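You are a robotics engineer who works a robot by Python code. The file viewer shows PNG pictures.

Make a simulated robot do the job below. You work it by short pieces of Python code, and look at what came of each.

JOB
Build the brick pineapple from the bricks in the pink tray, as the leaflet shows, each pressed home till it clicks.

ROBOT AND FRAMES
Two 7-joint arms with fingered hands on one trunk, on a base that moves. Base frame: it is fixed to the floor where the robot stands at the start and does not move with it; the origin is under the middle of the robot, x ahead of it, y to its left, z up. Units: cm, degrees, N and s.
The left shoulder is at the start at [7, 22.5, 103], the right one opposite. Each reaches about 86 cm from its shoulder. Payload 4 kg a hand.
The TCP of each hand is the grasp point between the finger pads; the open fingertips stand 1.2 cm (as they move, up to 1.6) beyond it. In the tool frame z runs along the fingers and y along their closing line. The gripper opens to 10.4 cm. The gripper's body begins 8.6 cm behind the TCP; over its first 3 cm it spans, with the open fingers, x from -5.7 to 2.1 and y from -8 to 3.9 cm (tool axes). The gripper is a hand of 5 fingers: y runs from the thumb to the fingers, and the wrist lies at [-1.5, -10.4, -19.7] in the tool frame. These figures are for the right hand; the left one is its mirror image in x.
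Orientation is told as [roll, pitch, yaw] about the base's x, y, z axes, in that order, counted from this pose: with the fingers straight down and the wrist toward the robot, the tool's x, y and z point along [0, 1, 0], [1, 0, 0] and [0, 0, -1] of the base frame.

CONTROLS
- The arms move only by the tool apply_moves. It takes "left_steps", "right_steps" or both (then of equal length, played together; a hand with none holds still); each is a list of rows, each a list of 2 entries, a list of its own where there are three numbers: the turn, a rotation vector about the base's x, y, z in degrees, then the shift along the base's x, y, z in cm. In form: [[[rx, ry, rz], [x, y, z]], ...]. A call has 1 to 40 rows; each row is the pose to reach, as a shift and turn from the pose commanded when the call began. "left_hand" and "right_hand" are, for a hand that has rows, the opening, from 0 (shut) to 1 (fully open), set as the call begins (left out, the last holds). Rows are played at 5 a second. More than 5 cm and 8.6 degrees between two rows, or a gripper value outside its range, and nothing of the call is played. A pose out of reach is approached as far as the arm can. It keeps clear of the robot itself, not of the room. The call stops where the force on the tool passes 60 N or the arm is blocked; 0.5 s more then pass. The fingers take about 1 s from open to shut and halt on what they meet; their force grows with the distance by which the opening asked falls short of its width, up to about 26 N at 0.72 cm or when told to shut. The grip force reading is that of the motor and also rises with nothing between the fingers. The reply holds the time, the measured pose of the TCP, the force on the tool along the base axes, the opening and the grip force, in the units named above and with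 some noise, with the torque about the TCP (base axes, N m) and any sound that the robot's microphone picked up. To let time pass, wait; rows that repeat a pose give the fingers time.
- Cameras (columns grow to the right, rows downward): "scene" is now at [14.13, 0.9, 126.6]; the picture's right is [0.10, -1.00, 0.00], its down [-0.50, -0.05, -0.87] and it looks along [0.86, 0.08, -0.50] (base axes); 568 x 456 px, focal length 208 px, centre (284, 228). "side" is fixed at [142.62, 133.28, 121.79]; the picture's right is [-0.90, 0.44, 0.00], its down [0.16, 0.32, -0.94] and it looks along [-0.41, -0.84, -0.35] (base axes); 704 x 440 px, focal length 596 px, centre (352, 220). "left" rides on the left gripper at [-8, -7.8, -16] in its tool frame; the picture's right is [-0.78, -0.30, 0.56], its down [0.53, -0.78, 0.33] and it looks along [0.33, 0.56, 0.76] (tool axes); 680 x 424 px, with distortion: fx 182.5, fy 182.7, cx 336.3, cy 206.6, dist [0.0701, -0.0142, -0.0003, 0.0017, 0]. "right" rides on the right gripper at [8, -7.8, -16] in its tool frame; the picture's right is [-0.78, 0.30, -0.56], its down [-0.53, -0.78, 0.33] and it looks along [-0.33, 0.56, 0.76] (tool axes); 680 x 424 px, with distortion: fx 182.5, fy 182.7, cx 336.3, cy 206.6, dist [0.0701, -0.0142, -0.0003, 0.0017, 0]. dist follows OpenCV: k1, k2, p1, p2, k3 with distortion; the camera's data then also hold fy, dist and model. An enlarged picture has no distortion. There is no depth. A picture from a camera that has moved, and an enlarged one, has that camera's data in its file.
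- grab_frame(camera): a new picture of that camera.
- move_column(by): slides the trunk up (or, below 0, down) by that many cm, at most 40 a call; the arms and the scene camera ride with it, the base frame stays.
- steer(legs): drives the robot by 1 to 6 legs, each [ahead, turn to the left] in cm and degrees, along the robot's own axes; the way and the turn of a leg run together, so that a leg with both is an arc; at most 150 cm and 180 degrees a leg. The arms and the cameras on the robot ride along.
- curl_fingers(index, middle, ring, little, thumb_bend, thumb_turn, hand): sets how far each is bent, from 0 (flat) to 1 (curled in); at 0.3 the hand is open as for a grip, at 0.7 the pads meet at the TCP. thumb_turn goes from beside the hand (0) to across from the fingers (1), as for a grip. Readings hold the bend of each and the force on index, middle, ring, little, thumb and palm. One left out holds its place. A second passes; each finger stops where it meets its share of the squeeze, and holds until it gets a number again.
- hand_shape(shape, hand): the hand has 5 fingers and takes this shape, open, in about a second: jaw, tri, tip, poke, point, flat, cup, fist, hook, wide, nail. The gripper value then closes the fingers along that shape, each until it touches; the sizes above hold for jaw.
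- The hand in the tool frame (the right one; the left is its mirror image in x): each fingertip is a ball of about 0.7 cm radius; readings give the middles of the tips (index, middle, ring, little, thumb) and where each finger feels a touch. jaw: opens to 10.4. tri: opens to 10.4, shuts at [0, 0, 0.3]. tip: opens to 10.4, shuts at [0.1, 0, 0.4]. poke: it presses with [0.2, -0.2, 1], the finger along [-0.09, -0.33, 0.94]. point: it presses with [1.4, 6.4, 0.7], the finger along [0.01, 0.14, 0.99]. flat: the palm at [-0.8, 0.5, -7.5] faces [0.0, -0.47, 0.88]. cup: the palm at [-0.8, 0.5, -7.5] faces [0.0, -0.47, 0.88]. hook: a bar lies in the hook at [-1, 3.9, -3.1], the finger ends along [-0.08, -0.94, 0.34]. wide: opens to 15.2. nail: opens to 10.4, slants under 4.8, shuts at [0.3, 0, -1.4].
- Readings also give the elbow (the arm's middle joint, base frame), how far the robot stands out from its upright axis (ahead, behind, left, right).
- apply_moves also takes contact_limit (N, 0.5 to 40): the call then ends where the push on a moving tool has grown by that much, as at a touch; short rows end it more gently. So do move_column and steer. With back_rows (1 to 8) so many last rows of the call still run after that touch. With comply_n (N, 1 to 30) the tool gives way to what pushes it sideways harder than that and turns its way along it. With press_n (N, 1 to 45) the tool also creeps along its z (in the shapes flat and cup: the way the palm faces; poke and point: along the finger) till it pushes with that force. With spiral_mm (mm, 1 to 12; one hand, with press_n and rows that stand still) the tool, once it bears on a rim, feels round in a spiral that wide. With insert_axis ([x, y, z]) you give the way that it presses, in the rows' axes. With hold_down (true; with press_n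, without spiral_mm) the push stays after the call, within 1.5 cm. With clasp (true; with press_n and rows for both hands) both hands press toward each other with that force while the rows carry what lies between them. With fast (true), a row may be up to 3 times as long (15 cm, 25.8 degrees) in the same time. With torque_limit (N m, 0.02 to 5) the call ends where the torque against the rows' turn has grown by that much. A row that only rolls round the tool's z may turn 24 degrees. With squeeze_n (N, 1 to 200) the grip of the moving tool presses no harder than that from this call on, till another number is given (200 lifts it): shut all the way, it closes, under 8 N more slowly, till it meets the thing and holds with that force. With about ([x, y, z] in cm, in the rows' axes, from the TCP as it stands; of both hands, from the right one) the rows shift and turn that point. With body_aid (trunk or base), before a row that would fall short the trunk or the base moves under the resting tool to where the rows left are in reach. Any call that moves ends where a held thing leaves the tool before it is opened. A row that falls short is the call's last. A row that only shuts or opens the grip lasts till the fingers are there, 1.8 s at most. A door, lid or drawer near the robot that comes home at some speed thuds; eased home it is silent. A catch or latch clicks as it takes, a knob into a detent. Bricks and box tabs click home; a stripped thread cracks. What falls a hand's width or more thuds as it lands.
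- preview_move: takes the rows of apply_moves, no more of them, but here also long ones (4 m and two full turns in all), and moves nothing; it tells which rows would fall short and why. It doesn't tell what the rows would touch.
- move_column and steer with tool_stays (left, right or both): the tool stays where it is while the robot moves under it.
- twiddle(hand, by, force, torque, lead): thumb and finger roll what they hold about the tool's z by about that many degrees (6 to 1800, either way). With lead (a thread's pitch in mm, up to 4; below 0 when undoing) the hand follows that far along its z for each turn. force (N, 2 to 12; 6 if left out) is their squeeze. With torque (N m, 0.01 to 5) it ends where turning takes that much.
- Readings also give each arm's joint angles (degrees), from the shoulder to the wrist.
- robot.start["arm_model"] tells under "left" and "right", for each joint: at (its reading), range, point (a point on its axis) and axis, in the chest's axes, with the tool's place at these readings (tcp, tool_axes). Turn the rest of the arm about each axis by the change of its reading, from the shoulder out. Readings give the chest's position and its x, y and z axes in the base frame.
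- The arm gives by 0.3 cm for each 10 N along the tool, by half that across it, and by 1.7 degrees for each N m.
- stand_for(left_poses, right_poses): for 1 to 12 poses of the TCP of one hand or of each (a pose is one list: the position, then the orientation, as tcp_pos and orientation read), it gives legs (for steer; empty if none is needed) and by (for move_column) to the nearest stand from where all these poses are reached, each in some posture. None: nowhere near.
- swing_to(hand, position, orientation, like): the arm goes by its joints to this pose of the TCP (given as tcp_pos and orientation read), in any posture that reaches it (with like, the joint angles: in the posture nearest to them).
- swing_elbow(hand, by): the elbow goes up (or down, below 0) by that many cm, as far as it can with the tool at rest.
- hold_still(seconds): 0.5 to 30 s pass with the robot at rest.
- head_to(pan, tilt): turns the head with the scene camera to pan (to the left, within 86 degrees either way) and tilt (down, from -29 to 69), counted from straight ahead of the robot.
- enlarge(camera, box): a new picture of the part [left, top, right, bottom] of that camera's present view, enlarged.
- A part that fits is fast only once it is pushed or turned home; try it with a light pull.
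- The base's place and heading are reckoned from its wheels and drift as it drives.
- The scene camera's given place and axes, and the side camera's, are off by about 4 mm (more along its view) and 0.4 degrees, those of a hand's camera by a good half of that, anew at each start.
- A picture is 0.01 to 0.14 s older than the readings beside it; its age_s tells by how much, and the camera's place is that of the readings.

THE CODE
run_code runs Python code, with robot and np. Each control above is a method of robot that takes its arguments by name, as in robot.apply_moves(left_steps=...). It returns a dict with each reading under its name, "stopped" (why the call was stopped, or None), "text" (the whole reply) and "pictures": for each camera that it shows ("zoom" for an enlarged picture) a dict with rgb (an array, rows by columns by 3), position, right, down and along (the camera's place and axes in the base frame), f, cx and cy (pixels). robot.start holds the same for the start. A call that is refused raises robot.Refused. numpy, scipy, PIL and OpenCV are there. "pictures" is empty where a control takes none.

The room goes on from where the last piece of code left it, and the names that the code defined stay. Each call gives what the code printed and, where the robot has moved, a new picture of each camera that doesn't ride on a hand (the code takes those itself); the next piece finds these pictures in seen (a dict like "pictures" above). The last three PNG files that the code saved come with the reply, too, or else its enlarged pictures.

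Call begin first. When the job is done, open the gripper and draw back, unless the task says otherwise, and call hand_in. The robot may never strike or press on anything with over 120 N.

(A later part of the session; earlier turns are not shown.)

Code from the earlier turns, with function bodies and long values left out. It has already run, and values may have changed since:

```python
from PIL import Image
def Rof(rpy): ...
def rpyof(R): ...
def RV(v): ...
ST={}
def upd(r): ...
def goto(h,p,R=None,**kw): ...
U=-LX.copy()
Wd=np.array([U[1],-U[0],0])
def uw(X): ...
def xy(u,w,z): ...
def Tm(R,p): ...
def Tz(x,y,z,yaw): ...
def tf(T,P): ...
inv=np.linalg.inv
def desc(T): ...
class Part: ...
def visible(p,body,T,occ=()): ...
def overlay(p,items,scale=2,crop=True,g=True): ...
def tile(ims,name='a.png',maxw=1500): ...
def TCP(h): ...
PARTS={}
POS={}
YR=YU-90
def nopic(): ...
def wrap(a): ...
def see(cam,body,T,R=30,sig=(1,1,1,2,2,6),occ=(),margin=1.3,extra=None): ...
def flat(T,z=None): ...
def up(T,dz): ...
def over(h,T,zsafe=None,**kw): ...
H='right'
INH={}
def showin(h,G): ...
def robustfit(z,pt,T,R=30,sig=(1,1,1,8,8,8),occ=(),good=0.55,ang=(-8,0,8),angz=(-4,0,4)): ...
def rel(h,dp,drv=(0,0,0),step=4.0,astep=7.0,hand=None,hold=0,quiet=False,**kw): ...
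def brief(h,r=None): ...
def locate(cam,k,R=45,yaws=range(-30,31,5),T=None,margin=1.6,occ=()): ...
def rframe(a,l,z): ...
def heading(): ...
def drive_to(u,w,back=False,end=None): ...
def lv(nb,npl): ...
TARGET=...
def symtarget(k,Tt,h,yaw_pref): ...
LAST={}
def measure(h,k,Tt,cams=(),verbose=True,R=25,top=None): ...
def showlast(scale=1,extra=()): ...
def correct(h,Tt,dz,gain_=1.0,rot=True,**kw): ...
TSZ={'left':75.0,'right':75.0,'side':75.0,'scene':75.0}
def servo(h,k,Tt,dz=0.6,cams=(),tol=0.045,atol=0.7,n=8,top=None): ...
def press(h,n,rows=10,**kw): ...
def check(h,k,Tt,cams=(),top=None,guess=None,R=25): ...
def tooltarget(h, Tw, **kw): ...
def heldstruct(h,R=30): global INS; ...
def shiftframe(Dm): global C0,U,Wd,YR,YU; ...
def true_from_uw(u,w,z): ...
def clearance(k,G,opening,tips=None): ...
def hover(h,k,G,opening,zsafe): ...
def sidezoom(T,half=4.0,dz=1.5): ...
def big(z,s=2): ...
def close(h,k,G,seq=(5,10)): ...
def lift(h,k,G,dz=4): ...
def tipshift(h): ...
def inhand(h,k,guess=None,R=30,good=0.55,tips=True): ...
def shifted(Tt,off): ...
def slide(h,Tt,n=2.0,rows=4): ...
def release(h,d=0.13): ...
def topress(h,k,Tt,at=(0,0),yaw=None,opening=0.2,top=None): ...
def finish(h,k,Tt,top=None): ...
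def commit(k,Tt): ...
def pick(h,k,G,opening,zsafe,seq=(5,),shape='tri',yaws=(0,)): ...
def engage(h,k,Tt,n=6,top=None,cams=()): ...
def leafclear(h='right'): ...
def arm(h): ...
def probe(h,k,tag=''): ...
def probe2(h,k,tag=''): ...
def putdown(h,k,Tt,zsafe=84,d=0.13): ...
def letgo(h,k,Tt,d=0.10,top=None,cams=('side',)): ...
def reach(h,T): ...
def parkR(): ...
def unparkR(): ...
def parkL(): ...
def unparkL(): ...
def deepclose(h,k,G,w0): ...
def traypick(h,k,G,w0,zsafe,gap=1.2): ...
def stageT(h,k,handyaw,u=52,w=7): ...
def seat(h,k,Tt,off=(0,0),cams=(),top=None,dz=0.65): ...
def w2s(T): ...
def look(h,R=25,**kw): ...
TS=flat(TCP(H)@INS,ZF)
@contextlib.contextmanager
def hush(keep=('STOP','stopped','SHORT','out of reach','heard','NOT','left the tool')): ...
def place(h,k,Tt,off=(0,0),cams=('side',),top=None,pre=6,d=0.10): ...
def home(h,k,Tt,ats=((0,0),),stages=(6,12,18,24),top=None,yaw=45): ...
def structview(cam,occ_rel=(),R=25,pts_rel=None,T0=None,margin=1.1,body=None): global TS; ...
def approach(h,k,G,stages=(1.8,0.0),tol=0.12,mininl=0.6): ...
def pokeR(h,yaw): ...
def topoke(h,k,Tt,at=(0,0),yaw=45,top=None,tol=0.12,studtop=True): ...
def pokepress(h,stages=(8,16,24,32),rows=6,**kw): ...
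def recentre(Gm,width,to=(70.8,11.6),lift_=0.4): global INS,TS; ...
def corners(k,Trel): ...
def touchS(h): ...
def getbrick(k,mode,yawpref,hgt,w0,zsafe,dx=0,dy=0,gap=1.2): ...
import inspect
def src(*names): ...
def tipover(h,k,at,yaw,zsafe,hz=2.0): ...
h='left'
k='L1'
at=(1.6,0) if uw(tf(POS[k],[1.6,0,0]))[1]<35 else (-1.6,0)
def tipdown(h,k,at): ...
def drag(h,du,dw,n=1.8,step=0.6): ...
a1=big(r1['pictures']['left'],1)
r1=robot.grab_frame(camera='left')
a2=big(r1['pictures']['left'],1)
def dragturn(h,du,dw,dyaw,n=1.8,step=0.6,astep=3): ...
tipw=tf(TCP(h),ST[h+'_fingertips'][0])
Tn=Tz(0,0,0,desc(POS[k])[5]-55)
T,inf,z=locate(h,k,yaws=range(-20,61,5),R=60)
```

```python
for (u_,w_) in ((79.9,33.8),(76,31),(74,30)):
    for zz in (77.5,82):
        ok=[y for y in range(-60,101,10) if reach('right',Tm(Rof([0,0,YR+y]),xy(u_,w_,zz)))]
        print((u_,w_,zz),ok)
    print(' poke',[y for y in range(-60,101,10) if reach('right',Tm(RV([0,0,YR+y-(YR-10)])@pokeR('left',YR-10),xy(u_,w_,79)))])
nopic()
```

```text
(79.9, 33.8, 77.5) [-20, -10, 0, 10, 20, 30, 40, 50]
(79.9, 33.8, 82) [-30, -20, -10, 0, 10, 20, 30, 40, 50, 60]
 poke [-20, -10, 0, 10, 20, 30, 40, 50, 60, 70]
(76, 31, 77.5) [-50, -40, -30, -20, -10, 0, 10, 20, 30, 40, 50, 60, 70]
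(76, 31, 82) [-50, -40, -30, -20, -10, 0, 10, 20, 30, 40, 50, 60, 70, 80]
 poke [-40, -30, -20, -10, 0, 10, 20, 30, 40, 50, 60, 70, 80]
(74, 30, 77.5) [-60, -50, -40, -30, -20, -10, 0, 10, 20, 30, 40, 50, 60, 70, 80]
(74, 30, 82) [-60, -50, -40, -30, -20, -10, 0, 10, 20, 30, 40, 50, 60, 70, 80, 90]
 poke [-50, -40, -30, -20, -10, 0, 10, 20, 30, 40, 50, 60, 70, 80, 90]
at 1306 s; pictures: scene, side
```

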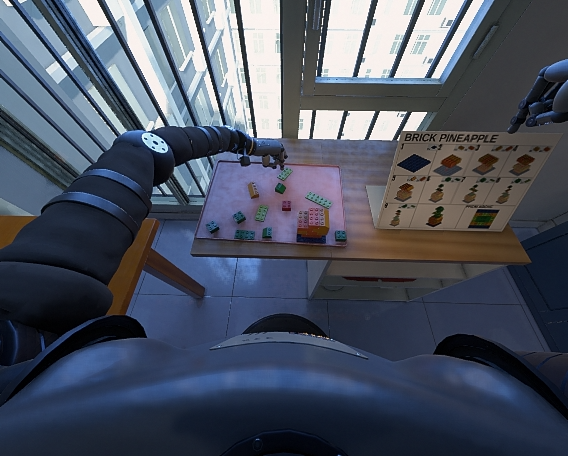

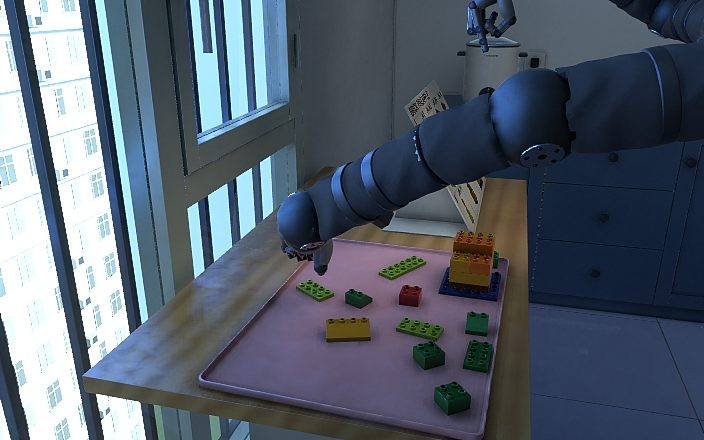

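```python
rel('left',[0,0,8],quiet=True); goto('left',xy(92,24,97),Rof([0,0,YR-20]),quiet=True); parkL(); upd(robot.hand_shape(shape='tri',hand='left'))
unparkR()
k='YSa'; G,clean=getbrick(k,'ends',20,1.45,6.35,91,dy=-0.3)
Tt=TARGET['S_5l']; Th=TS@up(Tt,3.2)@inv(INH[H]); print(wrap(rpyof(Th[:3,:3])[2]-YR), reach(H,Th))
nopic()
```

```text
left tcp [102.58  17.76  97.67] yaw -9.3 q [35.2, 8.6, 6.3, 113.0, -163.7, 112.3, 172.8] elbow [104.76 -10.21  91.74] leaf 53.4
right tcp [57.95  8.04 92.21] yaw 10.4 q [66.7, 62.1, -76.0, 134.1, 44.8, -74.6, 64.1] elbow [ 25.91 -14.39 111.14] leaf 19.1
[((9, ''), [93.5, 28.4]), ((8.66, 'L1'), [91.8, 29.0]), ((2.1, 'L2'), [89.6, 20.3])] yaw 20.241920399023996 True
  shut 8 w 5.84 g 8.5 F [-0.3, 0.7, 0.1] ff [4.3, 3.3, 7.7] shift -0.03
 tool in brick [ 0.11 -0.41  1.41] turn [ 2.28  0.63 -0.68]
clean True 5.84
-1.3274435817494918 True
at 1334 s; pictures: scene, side
```

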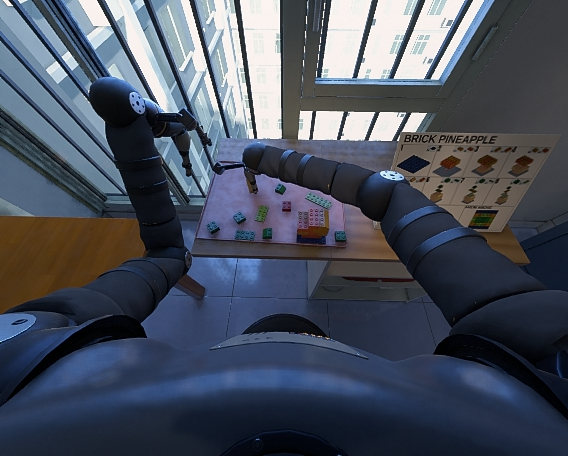

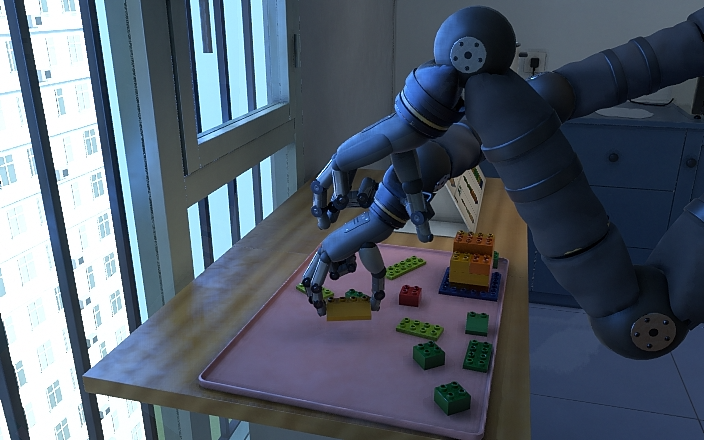

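```python
over(H,TS@up(shifted(Tt,(-0.3,0)),3.2)@inv(INH[H]),88); arm(H)
E=measure(H,k,Tt,('side',)); assert np.abs(E[:2]).max()<0.9
place(H,k,Tt,off=(-0.3,0),cams=('side',))
showlast(); print(ST['left_contact_force'])
```

```text
right tcp [72.87  9.22 86.7 ] yaw -1.8 q [66.9, 29.1, -87.0, 120.1, 31.9, -91.7, 91.1] elbow [ 39.65  -2.77 105.67] leaf 26.6
 err [ 0.21  0.23  3.52  1.09  0.42 -0.45] hand only [ 0.29  0.16  3.38  0.48 -0.58  0.04] r:0.58/0.76 side:0.77 joint:0.81
 engaged [ 0.    0.01  0.37  1.46 -0.15  0.08]
 released [-0.    0.02  0.35  1.62  0.07 -0.26] model [69.76  9.   75.42]
[-1.0, 0.3, -0.4]
at 1349 s; pictures: scene, side, a.png
```

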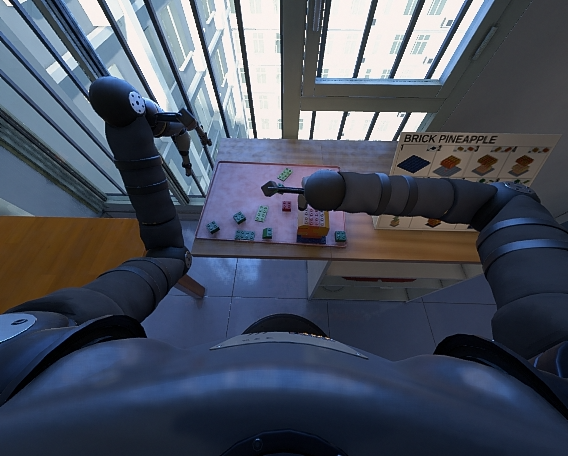

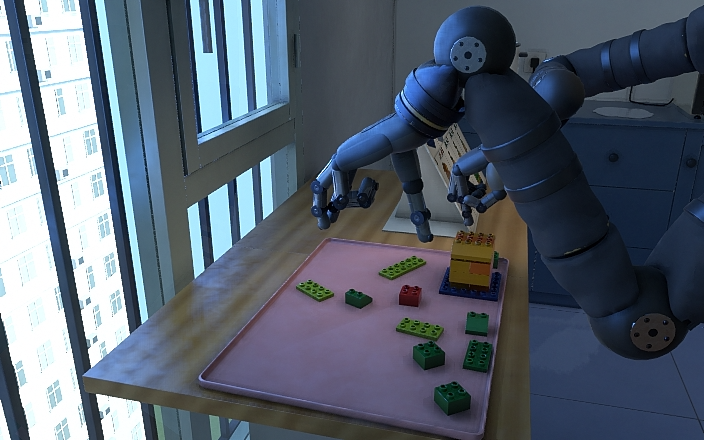

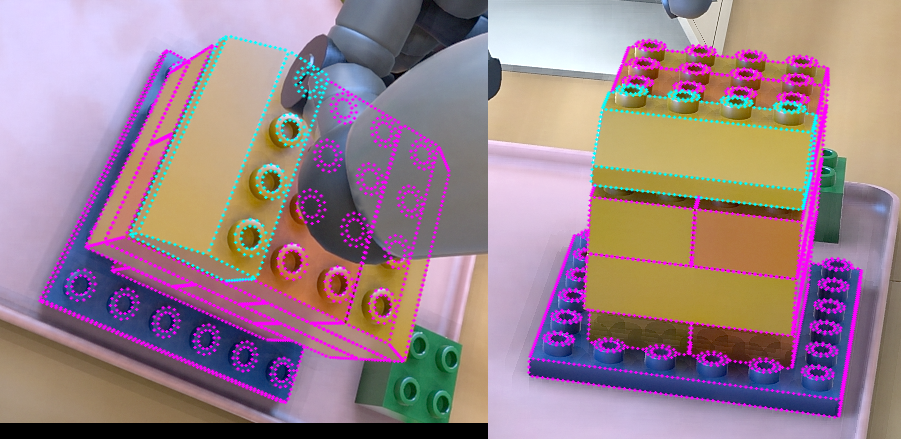

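```python
ck=home(H,k,Tt,ats=((0.1,0),),stages=(5,12,20,27,33),yaw=0)
showlast()
```

```text
press 5 Fuw [ 0.12 -0.63  4.5 ] tip [0.24, 0.01, 0.32] at [72.93  8.6  84.57] []
  press 12 Fuw [ 0.54 -1.37 11.5 ] tip [0.24, 0.01, 0.32] at [72.93  8.58 84.53] []
  press 20 Fuw [-0.66 -0.62 19.  ] tip [0.24, 0.01, 0.32] at [73.03  8.66 84.44] []
  press 27 Fuw [-1.81 -0.44 27.3 ] tip [0.24, 0.01, 0.32] at [73.08  8.75 84.19] ['heard: click']
 pressed True [-0.01  0.02  0.02  1.31 -0.09  0.32]
model at [69.61  8.67 75.51] 0.8 ['PL', 'O4c', 'Y4c', 'O4b', 'Y4b', 'Y4a', 'Y3b', 'O3a', 'Y3a', 'O3b', 'O4a', 'YSb', 'YSa']
at 1361 s; pictures: scene, side, a.png
```

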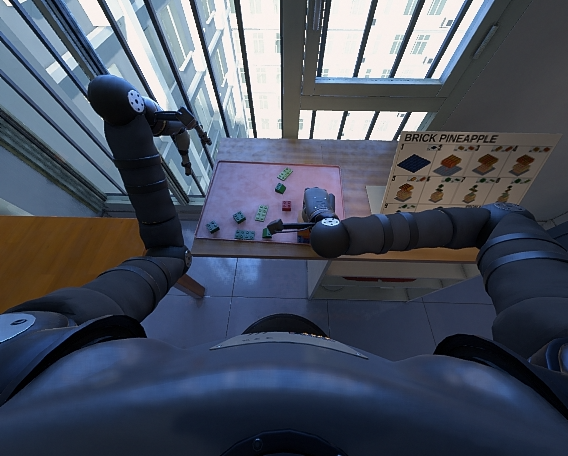

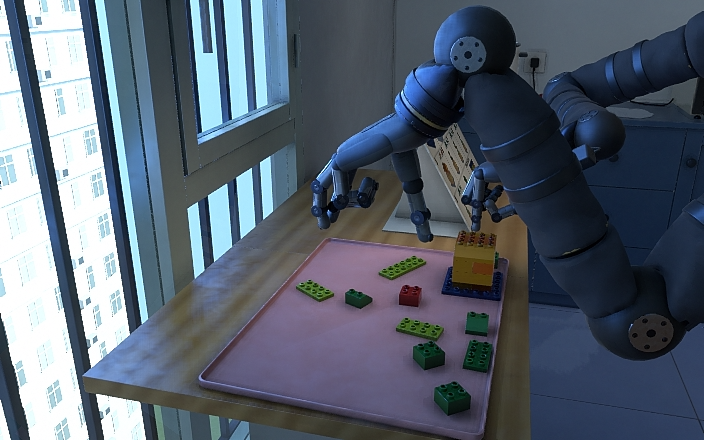

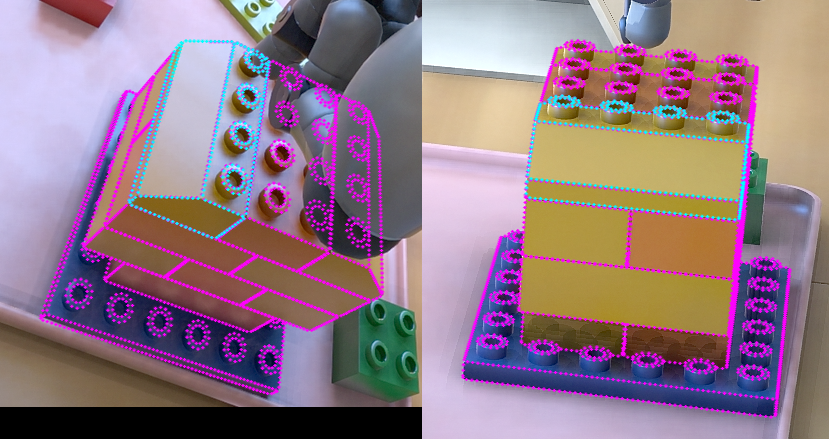

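```python
z=LAST['zs'][-1]; z0=LAST['zs'][0]
Image.fromarray(big(z,2)).save('b.png')
am=robot.start['arm_model']['left']; print(am)
print({k_:v for k_,v in ST.items() if 'chest' in k_ or 'joint' in k_ or 'stands' in k_})
nopic()
```

```text
{'at': [-2.63, 76.2, 40.85, 97.82, 79.56, -91.81, -1.29], 'range': [[-66.0, 170.0], [-23.0, 147.0], [-147.0, 147.0], [2.0, 144.0], [-164.0, 164.0], [-115.0, 115.0], [-172.0, 172.0]], 'point': [[6.99, 15.49, 0.01], [6.99, 22.49, 0.01], [6.88, 32.1, -2.35], [8.2, 54.85, -6.65], [16.12, 57.04, -0.74], [32.54, 57.51, 12.47], [35.85, 57.51, 8.08]], 'axis': [[0.0, -1.0, -0.0001], [0.9989, 0.0, -0.0458], [0.0109, -0.9712, 0.2381], [0.6197, -0.1803, -0.7639], [-0.779, -0.0223, -0.6266], [0.0179, -0.9998, 0.0134], [-0.6019, -0.0001, 0.7986]], 'slides': [False, False, False, False, False, False, False], 'tcp': [42.98, 56.01, -7.26], 'tool_axes': [[0.0001, 1.0, 0.0001], [1.0, -0.0001, 0.0001], [0.0001, 0.0001, -1.0]]}
{'left_joint angles': [35.4, 8.3, 6.5, 112.9, -164.2, 112.5, 172.4], 'right_joint angles': [61.9, 31.5, -95.1, 129.6, 2.4, -94.6, 98.6], 'stands out': [63.0, 27.0, 33.4, 44.4], 'chest position': [52.31, 100.46, 117.16], 'chest axes': [[0.7679, -0.6405, -0.0002], [0.6405, 0.7679, 0.0], [0.0001, -0.0001, 1.0]], "left joints allow a turn about the tool's z of": [360.0, 0.0], "right joints allow a turn about the tool's z of": [30.0, -100.0]}
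at 1361 s; pictures: b.png
```

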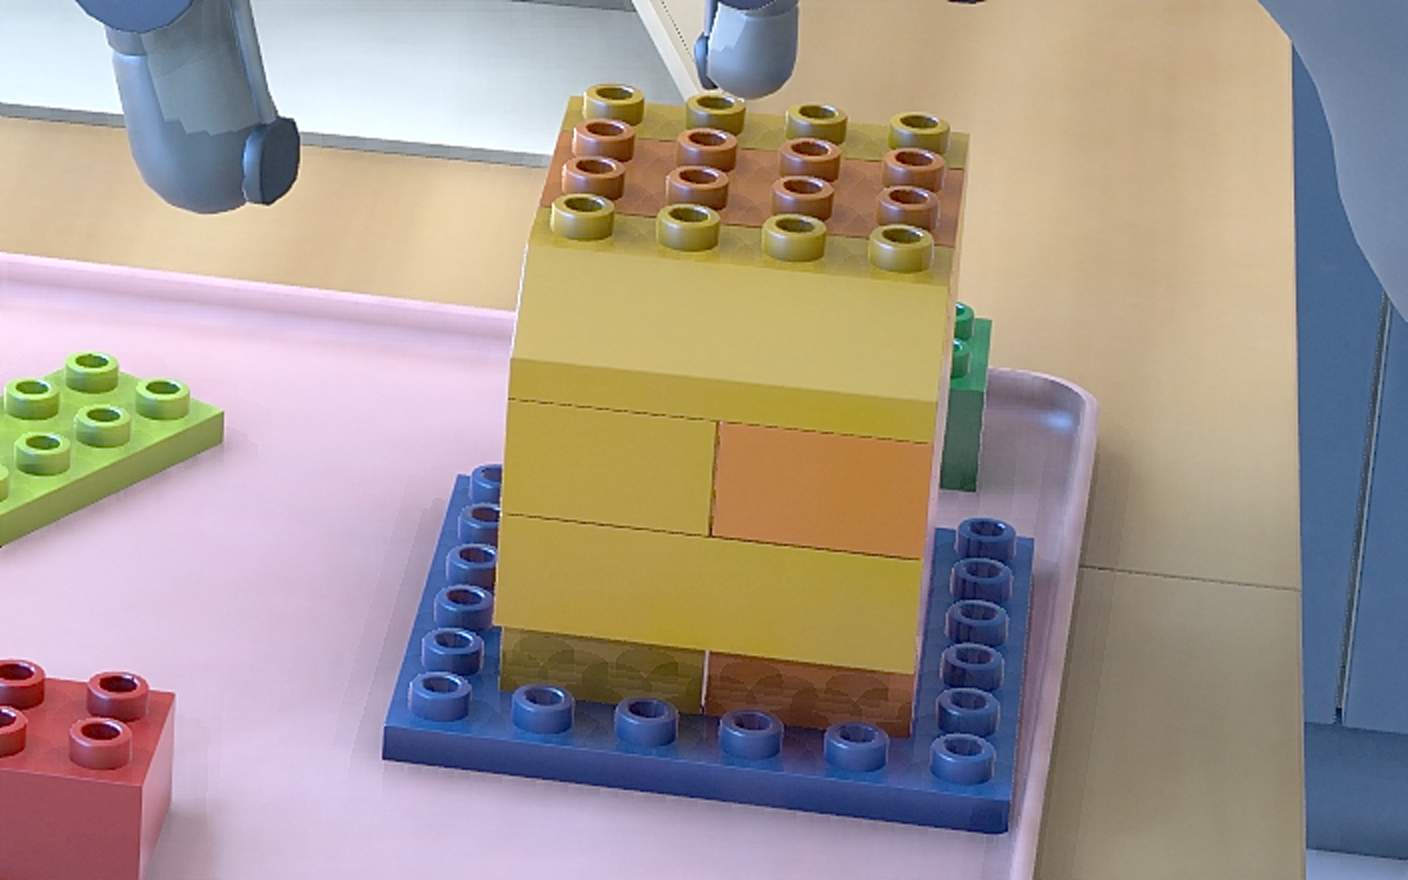

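```python
def FK(h,q):
    am=robot.start['arm_model'][h]; C=Tm(np.array(ST['chest axes']).T,ST['chest position']); T=np.eye(4); pts=[]
    for i in range(7):
        p=np.array(am['point'][i]); pts.append(tf(C@T,p))
        R=RV(np.array(am['axis'][i])*(q[i]-am['at'][i])); T=T@Tm(R,p-R@p)
    return C@T@Tm(np.array(am['tool_axes']).T,am['tcp']),np.array(pts)
q0=np.array(ST['left_joint angles']); T,pts=FK('left',q0); print(T[:3,3],ST['left_tcp_pos'],pts[3],ST['left_elbow'] if 'left_elbow' in ST else '')
q1=np.array([90.5,63.9,-100.6,115.8,56.3,-55.5,53.7])
for s in np.linspace(0,1,11):
    T,pts=FK('left',q0+(q1-q0)*s); print(round(s,1),'tcp',uw(T[:3,3]).round(0),'wrist',uw(pts[5]).round(0),'elbow',uw(pts[3]).round(0))
r=robot.preview_move(left_steps=[[[0,0,0],[0,0,10]]]); print(r['text'][:400])
nopic()
```

```text
[111.24  84.98  97.54] [111.26, 84.8, 97.56] [ 91.03 103.94  91.73] [91.14, 104.0, 91.85]
0.0 tcp [103.  18.  98.] wrist [106.   8. 117.] elbow [104. -10.  92.]
0.1 tcp [ 94.  21. 105.] wrist [102.   8. 121.] elbow [107.  -8.  94.]
0.2 tcp [ 84.  20. 111.] wrist [ 99.   8. 123.] elbow [110.  -7.  97.]
0.3 tcp [ 77.  15. 116.] wrist [ 96.   7. 123.] elbow [112.  -6. 100.]
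0.4 tcp [ 73.  10. 119.] wrist [ 95.   7. 123.] elbow [115.  -5. 103.]
0.5 tcp [ 71.   8. 122.] wrist [ 94.   7. 122.] elbow [117.  -5. 106.]
0.6 tcp [ 72.  11. 123.] wrist [ 94.   7. 120.] elbow [120.  -6. 109.]
0.7 tcp [ 76.  17. 120.] wrist [ 96.   7. 118.] elbow [122.  -8. 111.]
0.8 tcp [ 82.  23. 112.] wrist [ 98.   7. 116.] elbow [124.  -9. 114.]
0.9 tcp [ 92.  23. 102.] wrist [101.   7. 114.] elbow [126. -12. 116.]
1.0 tcp [102.  16.  92.] wrist [105.   6. 112.] elbow [128. -14. 117.]
left hand would fall short: row 1 (row 1: joint 5, 6, 7 at its end (1 is at the shoulder); short by 8.0 cm and 0.0 degrees; another posture of the arm reaches the last pose; with body_aid the robot looks for a place from which the rows are in reach)
left fingertips at the last pose, as now bent (base frame): [[114.5, 79.9, 107.5], [115.7, 81.0, 107.3], [112.7, 87.2, 113.2], [113.5, 88.0, 113.9], [
at 1361 s; pictures: scene, side
```

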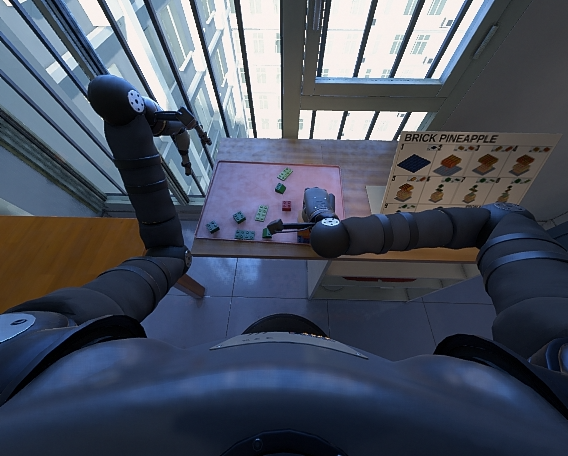

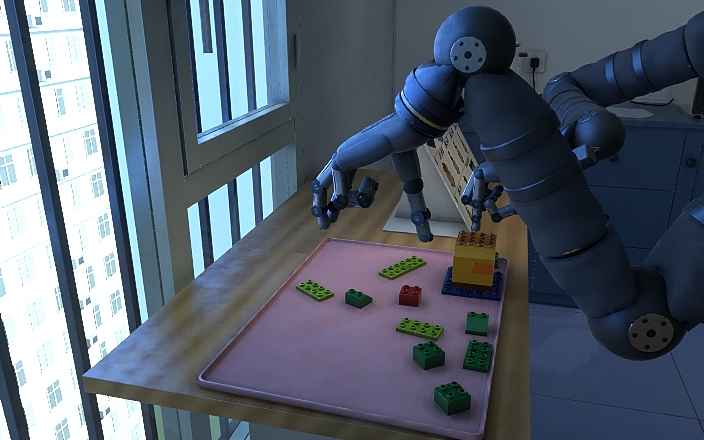

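```python
parkR()
for s in (0.15,0.3,0.48,0.78,0.93):
    q=q0+(q1-q0)*s; T,pts=FK('left',q)
    try:
        r=upd(robot.swing_to(hand='left',position=list(map(float,T[:3,3])),orientation=list(map(float,rpyof(T[:3,:3]))),like=list(map(float,q))))
    except robot.Refused as e:
        print('refused',s,e); break
    print(s,r['stopped'],uw(ST['left_tcp_pos']),ST['left_joint angles'],q.round(0),ST['chest position'])
    if r['stopped']: break
nopic()
```

```text
right tcp [ 35.8   11.82 111.92] yaw 0.5 q [85.8, 81.2, -58.0, 109.7, 81.7, -83.7, 27.1] elbow [ 21.64 -23.32 117.88] leaf 25.1
0.15 None [ 88.65  21.22 108.38] [43.5, 16.1, -9.3, 113.4, -131.7, 87.8, 154.3] [  44.   17.  -10.  113. -131.   87.  155.] [52.43, 100.34, 117.25]
0.3 None [ 76.76  14.68 115.65] [76.7, 46.3, -62.1, 113.4, -77.7, 31.3, 134.7] [ 52.  25. -26. 114. -98.  62. 137.] [52.44, 100.34, 117.28]
0.48 None [ 71.49   8.32 121.82] [70.7, 40.4, -56.7, 114.0, -41.7, 24.8, 102.7] [ 62.  35. -45. 114. -58.  32. 115.] [52.43, 100.35, 117.27]
0.78 None [ 80.95  22.06 114.07] [78.0, 51.5, -76.8, 114.9, 7.8, -18.4, 79.8] [ 78.  52. -77. 115.   8. -19.  80.] [52.44, 100.34, 117.3]
0.93 None [95.15 21.83 98.57] [84.9, 59.8, -90.7, 115.4, 41.1, -44.5, 60.9] [ 87.  60. -93. 116.  41. -44.  62.] [52.43, 100.47, 117.22]
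at 1375 s; pictures: scene, side
```

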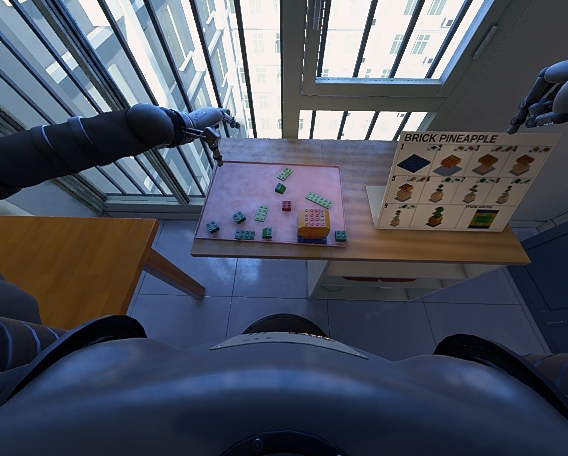

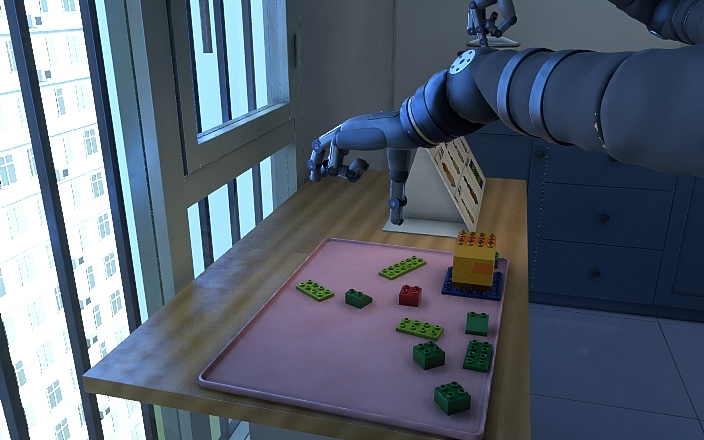

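```python
goto('left',xy(102,16,97),Rof([0,0,YR-5]),quiet=True); arm('left'); parkL()
za=robot.enlarge(camera='scene',box=[385,168,470,230])['pictures']['zoom']
zb=robot.enlarge(camera='scene',box=[455,168,540,230])['pictures']['zoom']
Image.fromarray(big(za,2)).save('a.png'); Image.fromarray(big(zb,2)).save('b.png')
```

```text
left tcp [101.99  16.17  96.98] yaw -5.1 q [90.8, 64.1, -91.8, 117.2, 60.8, -65.0, 54.6] elbow [127.57 -14.55 117.55] leaf 52.4
left tcp [140.92 -11.91  99.8 ] yaw 49.8 q [89.5, 128.6, -84.1, 117.6, 68.6, -66.4, 42.8] elbow [126.08 -49.36 116.97] leaf 91.5
at 1381 s; pictures: scene, side, a.png, b.png
```

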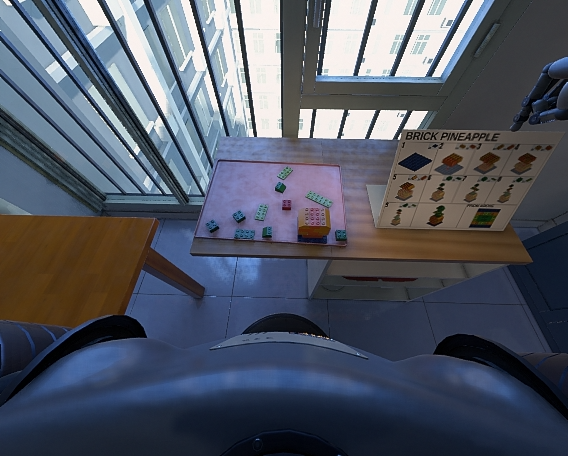

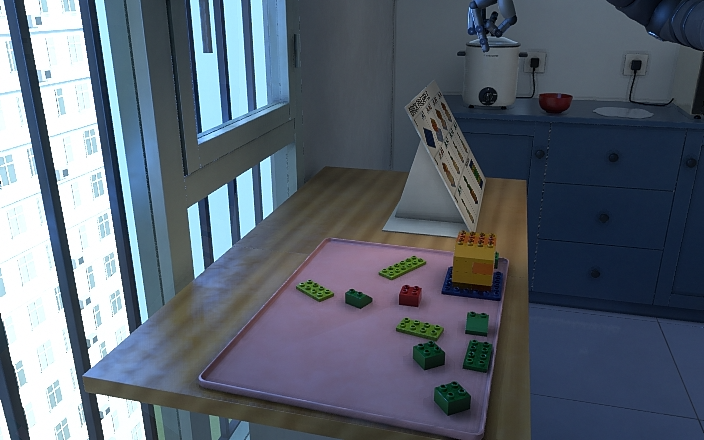

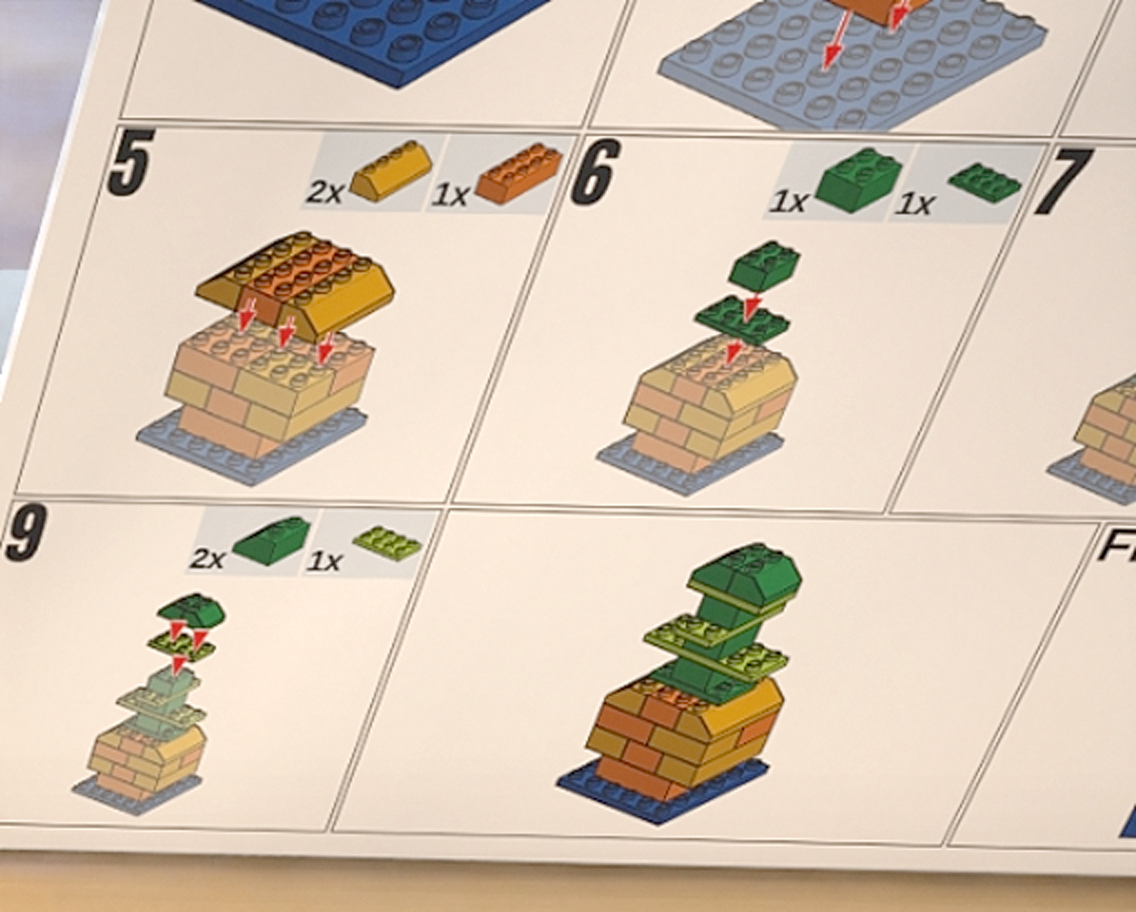

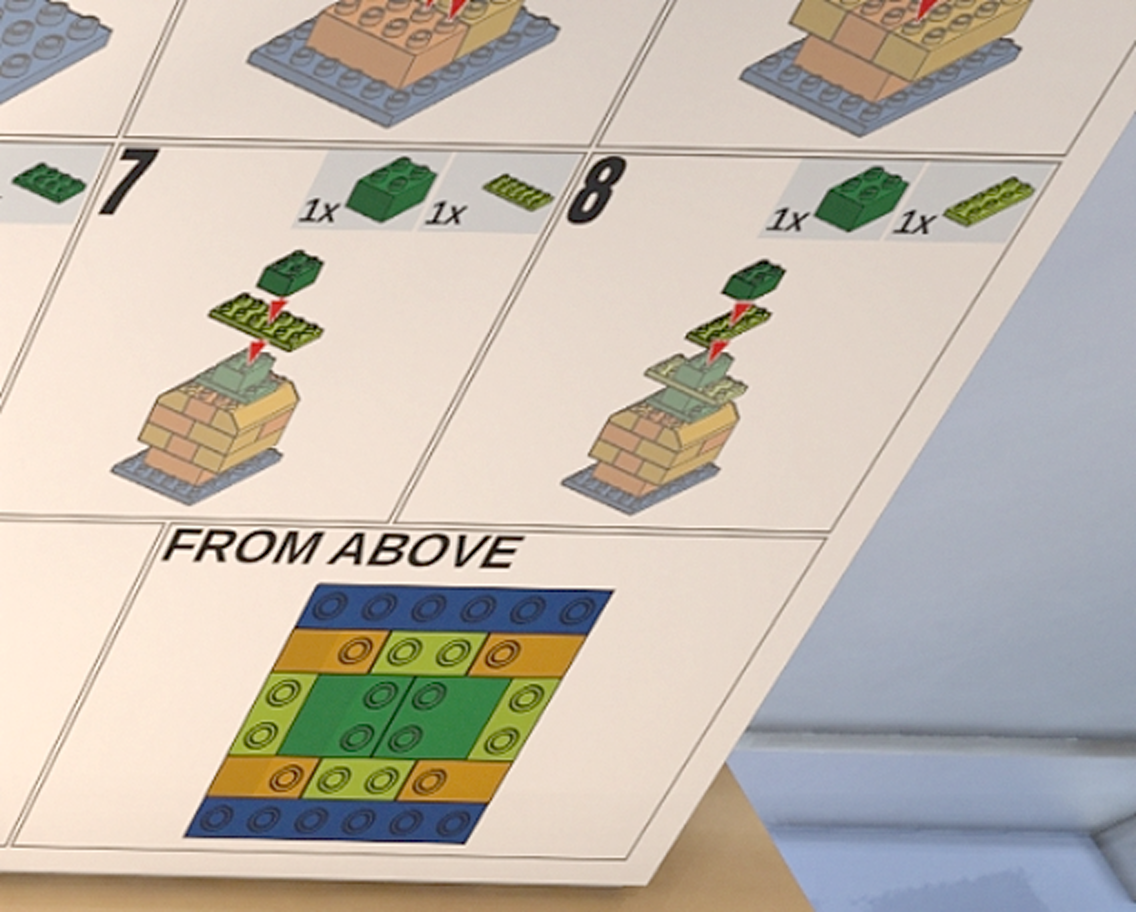

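```python
import dis
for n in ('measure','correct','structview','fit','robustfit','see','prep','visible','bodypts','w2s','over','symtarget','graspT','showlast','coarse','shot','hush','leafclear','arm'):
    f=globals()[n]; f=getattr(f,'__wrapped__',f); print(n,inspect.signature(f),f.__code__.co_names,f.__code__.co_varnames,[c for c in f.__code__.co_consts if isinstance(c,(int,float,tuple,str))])
print({a:(b.shape if hasattr(b,'shape') else type(b)) for a,b in vars(PARTS['G1']).items()})
nopic()
```

```text
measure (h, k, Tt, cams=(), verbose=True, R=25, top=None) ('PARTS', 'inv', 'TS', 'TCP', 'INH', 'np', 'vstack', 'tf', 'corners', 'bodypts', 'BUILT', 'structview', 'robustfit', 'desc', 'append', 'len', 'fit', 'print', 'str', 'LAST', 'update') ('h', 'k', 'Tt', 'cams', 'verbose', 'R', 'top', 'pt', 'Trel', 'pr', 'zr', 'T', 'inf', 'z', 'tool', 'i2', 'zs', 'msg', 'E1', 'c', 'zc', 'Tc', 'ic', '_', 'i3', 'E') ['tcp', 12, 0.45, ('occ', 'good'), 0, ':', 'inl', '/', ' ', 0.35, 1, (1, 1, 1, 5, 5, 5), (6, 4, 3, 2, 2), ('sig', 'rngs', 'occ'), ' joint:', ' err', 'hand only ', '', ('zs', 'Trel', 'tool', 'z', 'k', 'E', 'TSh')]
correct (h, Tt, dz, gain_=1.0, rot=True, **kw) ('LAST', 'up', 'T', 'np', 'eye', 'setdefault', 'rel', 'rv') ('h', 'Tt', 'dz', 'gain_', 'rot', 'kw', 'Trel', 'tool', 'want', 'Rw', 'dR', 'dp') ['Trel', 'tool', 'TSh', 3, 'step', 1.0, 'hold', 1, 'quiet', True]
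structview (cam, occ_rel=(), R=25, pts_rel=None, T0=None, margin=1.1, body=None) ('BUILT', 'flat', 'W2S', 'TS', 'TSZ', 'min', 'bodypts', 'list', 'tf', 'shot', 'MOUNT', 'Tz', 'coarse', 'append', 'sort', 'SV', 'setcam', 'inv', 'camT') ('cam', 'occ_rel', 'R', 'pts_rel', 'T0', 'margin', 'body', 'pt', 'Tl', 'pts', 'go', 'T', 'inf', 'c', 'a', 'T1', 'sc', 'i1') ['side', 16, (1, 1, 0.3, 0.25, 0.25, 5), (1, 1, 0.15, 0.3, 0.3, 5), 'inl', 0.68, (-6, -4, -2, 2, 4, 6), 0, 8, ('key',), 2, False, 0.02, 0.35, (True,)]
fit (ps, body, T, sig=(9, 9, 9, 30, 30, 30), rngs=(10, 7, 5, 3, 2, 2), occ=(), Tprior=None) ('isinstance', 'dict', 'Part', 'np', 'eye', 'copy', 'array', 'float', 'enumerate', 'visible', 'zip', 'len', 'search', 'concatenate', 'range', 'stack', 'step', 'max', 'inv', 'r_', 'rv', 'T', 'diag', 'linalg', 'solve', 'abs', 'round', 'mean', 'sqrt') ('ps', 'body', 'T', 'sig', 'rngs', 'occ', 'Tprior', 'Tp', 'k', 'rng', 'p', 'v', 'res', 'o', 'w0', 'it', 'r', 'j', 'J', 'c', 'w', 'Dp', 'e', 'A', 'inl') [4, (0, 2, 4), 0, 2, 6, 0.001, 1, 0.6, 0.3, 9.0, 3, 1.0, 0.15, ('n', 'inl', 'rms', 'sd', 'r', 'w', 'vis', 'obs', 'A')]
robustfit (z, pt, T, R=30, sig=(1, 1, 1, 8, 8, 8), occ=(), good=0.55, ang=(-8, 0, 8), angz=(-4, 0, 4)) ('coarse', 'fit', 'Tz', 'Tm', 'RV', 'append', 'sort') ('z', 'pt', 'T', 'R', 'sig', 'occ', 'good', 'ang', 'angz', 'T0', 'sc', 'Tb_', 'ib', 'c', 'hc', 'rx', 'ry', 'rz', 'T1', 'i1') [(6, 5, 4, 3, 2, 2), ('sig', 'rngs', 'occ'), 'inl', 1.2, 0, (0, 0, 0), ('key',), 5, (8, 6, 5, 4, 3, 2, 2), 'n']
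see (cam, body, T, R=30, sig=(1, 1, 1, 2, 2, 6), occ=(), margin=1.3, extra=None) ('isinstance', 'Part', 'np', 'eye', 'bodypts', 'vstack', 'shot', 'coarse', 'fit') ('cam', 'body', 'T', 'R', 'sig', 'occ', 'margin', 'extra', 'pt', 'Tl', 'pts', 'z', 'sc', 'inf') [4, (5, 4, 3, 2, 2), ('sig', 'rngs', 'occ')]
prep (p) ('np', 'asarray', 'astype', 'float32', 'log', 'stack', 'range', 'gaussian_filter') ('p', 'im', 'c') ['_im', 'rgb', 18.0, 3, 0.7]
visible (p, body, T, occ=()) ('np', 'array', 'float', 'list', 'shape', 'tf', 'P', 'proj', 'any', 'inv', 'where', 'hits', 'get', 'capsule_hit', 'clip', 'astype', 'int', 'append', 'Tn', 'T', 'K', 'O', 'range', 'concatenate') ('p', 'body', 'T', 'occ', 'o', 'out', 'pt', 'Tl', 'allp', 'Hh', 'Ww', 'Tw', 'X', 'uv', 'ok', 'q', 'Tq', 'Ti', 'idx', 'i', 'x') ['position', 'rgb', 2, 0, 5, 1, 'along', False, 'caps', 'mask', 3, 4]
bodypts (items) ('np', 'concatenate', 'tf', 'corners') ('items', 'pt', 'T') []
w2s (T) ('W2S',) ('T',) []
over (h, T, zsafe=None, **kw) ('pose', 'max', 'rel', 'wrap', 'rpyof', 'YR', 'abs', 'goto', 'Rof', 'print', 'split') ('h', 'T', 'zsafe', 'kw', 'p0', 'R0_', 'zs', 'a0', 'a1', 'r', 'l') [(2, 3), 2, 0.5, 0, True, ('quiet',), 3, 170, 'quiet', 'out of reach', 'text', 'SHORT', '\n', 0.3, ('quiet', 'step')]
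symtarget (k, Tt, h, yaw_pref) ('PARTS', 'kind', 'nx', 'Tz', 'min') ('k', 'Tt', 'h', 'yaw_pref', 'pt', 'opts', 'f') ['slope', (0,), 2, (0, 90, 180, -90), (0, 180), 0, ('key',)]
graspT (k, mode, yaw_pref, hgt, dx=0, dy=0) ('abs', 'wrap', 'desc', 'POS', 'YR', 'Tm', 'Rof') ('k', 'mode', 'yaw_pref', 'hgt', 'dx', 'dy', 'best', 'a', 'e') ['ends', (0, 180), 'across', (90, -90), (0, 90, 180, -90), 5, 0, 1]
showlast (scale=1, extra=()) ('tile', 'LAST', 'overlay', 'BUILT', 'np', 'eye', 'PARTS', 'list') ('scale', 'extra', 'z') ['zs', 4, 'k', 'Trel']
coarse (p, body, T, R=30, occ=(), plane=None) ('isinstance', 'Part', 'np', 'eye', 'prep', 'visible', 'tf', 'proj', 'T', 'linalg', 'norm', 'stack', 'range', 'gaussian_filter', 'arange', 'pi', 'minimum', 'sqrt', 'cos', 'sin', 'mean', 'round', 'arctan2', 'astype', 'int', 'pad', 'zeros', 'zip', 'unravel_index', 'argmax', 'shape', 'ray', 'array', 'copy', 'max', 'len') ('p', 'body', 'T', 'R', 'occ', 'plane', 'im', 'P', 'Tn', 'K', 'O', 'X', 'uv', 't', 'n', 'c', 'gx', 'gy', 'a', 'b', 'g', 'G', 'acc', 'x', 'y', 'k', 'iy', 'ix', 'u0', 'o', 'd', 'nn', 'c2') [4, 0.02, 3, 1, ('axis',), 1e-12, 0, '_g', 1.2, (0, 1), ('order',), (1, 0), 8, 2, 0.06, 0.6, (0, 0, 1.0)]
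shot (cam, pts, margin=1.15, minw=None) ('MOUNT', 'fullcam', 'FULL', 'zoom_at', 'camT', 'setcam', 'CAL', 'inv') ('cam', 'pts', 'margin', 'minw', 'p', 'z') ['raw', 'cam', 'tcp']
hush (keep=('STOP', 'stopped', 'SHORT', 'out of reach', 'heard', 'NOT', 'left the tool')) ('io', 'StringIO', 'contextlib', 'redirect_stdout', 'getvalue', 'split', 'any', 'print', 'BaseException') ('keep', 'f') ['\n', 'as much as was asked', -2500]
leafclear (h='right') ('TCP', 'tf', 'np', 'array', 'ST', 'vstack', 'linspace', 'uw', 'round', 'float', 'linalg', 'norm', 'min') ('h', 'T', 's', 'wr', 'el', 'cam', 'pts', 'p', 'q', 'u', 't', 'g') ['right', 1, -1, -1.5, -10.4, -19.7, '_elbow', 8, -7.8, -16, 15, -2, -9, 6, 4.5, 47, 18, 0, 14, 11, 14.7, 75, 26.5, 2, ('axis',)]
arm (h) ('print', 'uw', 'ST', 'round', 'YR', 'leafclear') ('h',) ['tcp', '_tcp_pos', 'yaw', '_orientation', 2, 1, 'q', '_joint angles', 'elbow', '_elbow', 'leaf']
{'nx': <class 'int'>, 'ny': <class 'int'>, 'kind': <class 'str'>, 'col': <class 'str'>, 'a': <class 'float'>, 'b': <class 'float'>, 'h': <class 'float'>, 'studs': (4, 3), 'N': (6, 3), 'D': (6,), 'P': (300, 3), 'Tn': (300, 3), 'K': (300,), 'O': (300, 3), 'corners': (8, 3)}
at 1381 s; pictures: none, as the robot has not moved
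```

```python
def flatdis(f):
    out=[]
    for i in dis.get_instructions(f):
        if i.opname in('CACHE','PRECALL','RESUME','PUSH_NULL','EXTENDED_ARG'): continue
        a=i.argrepr.replace('NULL + ','').replace('NULL|self + ','').replace(' + NULL','')
        op=i.opname
        if op.startswith('LOAD_'): out.append(('.' if 'ATTR' in op or 'METHOD' in op else '')+a)
        elif op.startswith('STORE_'): out.append('->'+a+'\n')
        elif op=='BINARY_OP': out.append(a)
        else: out.append(op.lower().replace('binary_','').replace('build_','')+(str(i.arg) if op.startswith(('CALL','BUILD')) else ''))
    return ' '.join(out)
print(flatdis(measure)); print('=====');print(flatdis(structview))
nopic()
```

```text
PARTS k subscr ->pt
 inv TS call1 TCP h call1 @ INH h subscr @ ->Trel
 None ->pr
 top pop_jump_if_none np .vstack|self tf Trel, pt .corners call2 bodypts BUILT top unary_negative None slice call1 list2 call1 ->pr
 structview h, pt Trel tuple2 list1 R, pr call4 unpack_sequence ->zr, T
 ->inf, z
 inv T call1 z 'tcp' subscr @ ->tool
 robustfit zr, pt tool INH h subscr @ 12 BUILT 0.45 ('occ', 'good') call_kw6 unpack_sequence ->Trel, i2
 inv tool call1 Trel @ INH h ->
 zr list1 ->zs
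 h 0 subscr format_simple ':' inf 'inl' subscr format_simple '/' i2 'inl' subscr format_simple string5 ->msg
 desc inv Tt call1 Trel @ call1 ->E1
 cams get_iter for_iter ->c
 structview c pt, Trel tuple2 list1 R, pr call4 unpack_sequence ->zc
 ->Tc
 ->ic
 ->_
 msg ' ' c format_simple ':' ic 'inl' subscr format_simple string4 += ->msg
 ic 'inl' subscr 0.35 compare_op pop_jump_if_true jump_backward zs .append|self zc call1 pop_top jump_backward end_for pop_top len zs call1 1 compare_op pop_jump_if_false fit zs pt, Trel (1, 1, 1, 5, 5, 5) (6, 4, 3, 2, 2) BUILT ('sig', 'rngs', 'occ') call_kw6 unpack_sequence ->Trel
 ->i3
 msg ' joint:' i3 'inl' subscr format_simple string2 += ->msg
 desc inv Tt call1 Trel @ call1 ->E
 verbose to_bool pop_jump_if_false print ' err' E len zs call1 1 compare_op pop_jump_if_false 'hand only ' str E1 call1 + jump_forward '' msg call4 pop_top LAST .update|self zs Trel, tool z, k E T ('zs', 'Trel', 'tool', 'z', 'k', 'E', 'TSh') call_kw7 pop_top E return_value
=====
make_cell make_cell make_cell make_cell make_cell make_cell make_cell body copy to_bool pop_jump_if_true pop_top BUILT ->body
 cam 'side' compare_op pop_jump_if_false T0 pop_jump_if_not_none flat W2S TS @ TSZ 'side' subscr call2 ->T0
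 min R 16 call2 ->R
 T0 pop_jump_if_not_none TS jump_forward T0 ->T0
 pts_rel pop_jump_if_not_none bodypts list body call1 list occ_rel call1 + get_iter pt Tl swap list0 swap get_iter for_iter unpack_sequence ->pt, Tl
 pt, T0 Tl @ tuple2 list_append jump_backward end_for pop_top swap ->Tl
 ->pt
 call1 jump_forward tf T0, pts_rel call2 ->pts
 shot cam pts, margin call3 ->z
 occ_rel tuple1 <code object <lambda> at 0x7ff72f79cad0, file "<string>", line 9> make_function set_function_attribute ->occ
 cam MOUNT contains_op pop_jump_if_false (1, 1, 0.3, 0.25, 0.25, 5) jump_forward (1, 1, 0.15, 0.3, 0.3, 5) ->sig
 (True,) R body cam occ sig z tuple6 <code object go at 0x7ff72f788850, file "<string>", line 11> make_function set_function_attribute set_function_attribute ->go
 go T0 call1 unpack_sequence ->T, inf
 inf 'inl' subscr 0.68 compare_op pop_jump_if_false list0 ->c
 (-6, -4, -2, 2, 4, 6) get_iter for_iter ->a
 T0 Tz 0 0 0 a call4 @ ->T1
 coarse z body T1 R 8 + occ T1 call1 call5 unpack_sequence ->T1
 ->sc
 c .append|self sc T1 tuple2 call1 pop_top jump_backward end_for pop_top c .sort|self <code object <lambda> at 0x7ff72ee92a30, file "<string>", line 21> make_function ('key',) call_kw1 pop_top c None 2 slice get_iter for_iter unpack_sequence ->sc
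 ->T1
 go T1 False call2 unpack_sequence ->T1
 ->i1
 i1 'inl' subscr inf 'inl' subscr 0.02 + compare_op pop_jump_if_true jump_backward T1 i1 ->inf, T
 jump_backward end_for pop_top inf 'inl' subscr 0.35 compare_op pop_jump_if_false cam MOUNT contains_op pop_jump_if_false flat T call1 ->TS
 jump_forward T SV cam ->
 setcam z inv T call1 camT z call1 @ call2 T, inf z tuple4 return_value swap pop_top swap ->Tl
 ->pt
 reraise
at 1381 s; pictures: none, as the robot has not moved
```

```python
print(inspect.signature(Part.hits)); print(flatdis(Part.hits)[:1500]); print('====');print(flatdis(visible)[:2500]); print(TSZ, np.unique(PARTS['G1'].K))
nopic()
```

```text
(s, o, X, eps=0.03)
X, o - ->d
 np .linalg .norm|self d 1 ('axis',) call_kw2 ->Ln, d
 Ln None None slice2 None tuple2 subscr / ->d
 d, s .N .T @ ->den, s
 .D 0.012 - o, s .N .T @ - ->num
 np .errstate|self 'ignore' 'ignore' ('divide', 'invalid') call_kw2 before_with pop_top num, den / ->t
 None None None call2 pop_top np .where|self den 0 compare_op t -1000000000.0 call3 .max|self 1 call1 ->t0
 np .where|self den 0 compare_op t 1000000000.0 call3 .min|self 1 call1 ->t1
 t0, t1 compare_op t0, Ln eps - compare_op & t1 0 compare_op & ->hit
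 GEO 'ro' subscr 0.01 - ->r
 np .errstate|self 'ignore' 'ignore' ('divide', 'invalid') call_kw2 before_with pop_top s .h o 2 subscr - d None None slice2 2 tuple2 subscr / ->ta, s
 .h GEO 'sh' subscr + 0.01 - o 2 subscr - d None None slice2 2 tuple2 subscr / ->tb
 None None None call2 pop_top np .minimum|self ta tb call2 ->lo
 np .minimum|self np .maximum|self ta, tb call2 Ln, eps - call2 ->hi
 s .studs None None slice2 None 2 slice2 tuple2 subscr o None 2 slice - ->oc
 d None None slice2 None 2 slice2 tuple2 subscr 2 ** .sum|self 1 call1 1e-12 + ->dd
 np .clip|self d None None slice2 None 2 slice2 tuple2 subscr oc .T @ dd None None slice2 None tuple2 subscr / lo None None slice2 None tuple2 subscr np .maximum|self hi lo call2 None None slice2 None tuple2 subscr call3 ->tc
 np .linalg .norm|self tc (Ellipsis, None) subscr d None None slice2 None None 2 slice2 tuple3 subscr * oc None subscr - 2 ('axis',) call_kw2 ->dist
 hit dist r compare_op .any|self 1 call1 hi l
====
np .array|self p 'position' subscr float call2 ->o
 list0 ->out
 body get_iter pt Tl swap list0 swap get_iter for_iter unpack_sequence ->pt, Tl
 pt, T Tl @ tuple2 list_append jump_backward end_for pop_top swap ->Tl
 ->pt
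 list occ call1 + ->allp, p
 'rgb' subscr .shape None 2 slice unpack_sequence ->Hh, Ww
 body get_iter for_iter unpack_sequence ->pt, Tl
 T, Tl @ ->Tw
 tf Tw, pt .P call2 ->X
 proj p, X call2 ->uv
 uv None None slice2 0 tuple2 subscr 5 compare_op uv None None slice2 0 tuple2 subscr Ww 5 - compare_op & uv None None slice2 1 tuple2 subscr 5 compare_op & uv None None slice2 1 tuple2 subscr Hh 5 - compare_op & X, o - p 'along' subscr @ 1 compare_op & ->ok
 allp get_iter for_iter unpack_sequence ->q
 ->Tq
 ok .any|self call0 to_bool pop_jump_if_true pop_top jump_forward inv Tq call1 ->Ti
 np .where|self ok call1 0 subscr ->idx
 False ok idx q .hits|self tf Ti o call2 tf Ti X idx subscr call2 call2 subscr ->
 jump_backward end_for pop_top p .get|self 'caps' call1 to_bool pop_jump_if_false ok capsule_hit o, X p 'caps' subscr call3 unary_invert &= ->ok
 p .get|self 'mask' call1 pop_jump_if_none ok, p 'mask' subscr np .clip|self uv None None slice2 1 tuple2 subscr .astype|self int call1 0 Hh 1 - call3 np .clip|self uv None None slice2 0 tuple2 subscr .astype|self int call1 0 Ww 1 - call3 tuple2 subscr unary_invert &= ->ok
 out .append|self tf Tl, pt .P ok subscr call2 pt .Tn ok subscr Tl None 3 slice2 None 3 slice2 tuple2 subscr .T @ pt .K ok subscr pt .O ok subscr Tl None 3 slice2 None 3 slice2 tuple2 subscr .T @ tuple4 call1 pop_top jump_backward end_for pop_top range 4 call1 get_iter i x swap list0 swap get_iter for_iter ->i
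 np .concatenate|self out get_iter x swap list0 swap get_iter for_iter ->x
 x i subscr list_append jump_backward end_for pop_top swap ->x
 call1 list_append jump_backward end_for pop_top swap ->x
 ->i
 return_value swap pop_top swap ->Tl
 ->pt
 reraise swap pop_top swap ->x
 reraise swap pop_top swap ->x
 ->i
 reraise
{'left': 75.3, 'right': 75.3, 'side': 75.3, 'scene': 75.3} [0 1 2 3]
at 1381 s; pictures: none, as the robot has not moved
```

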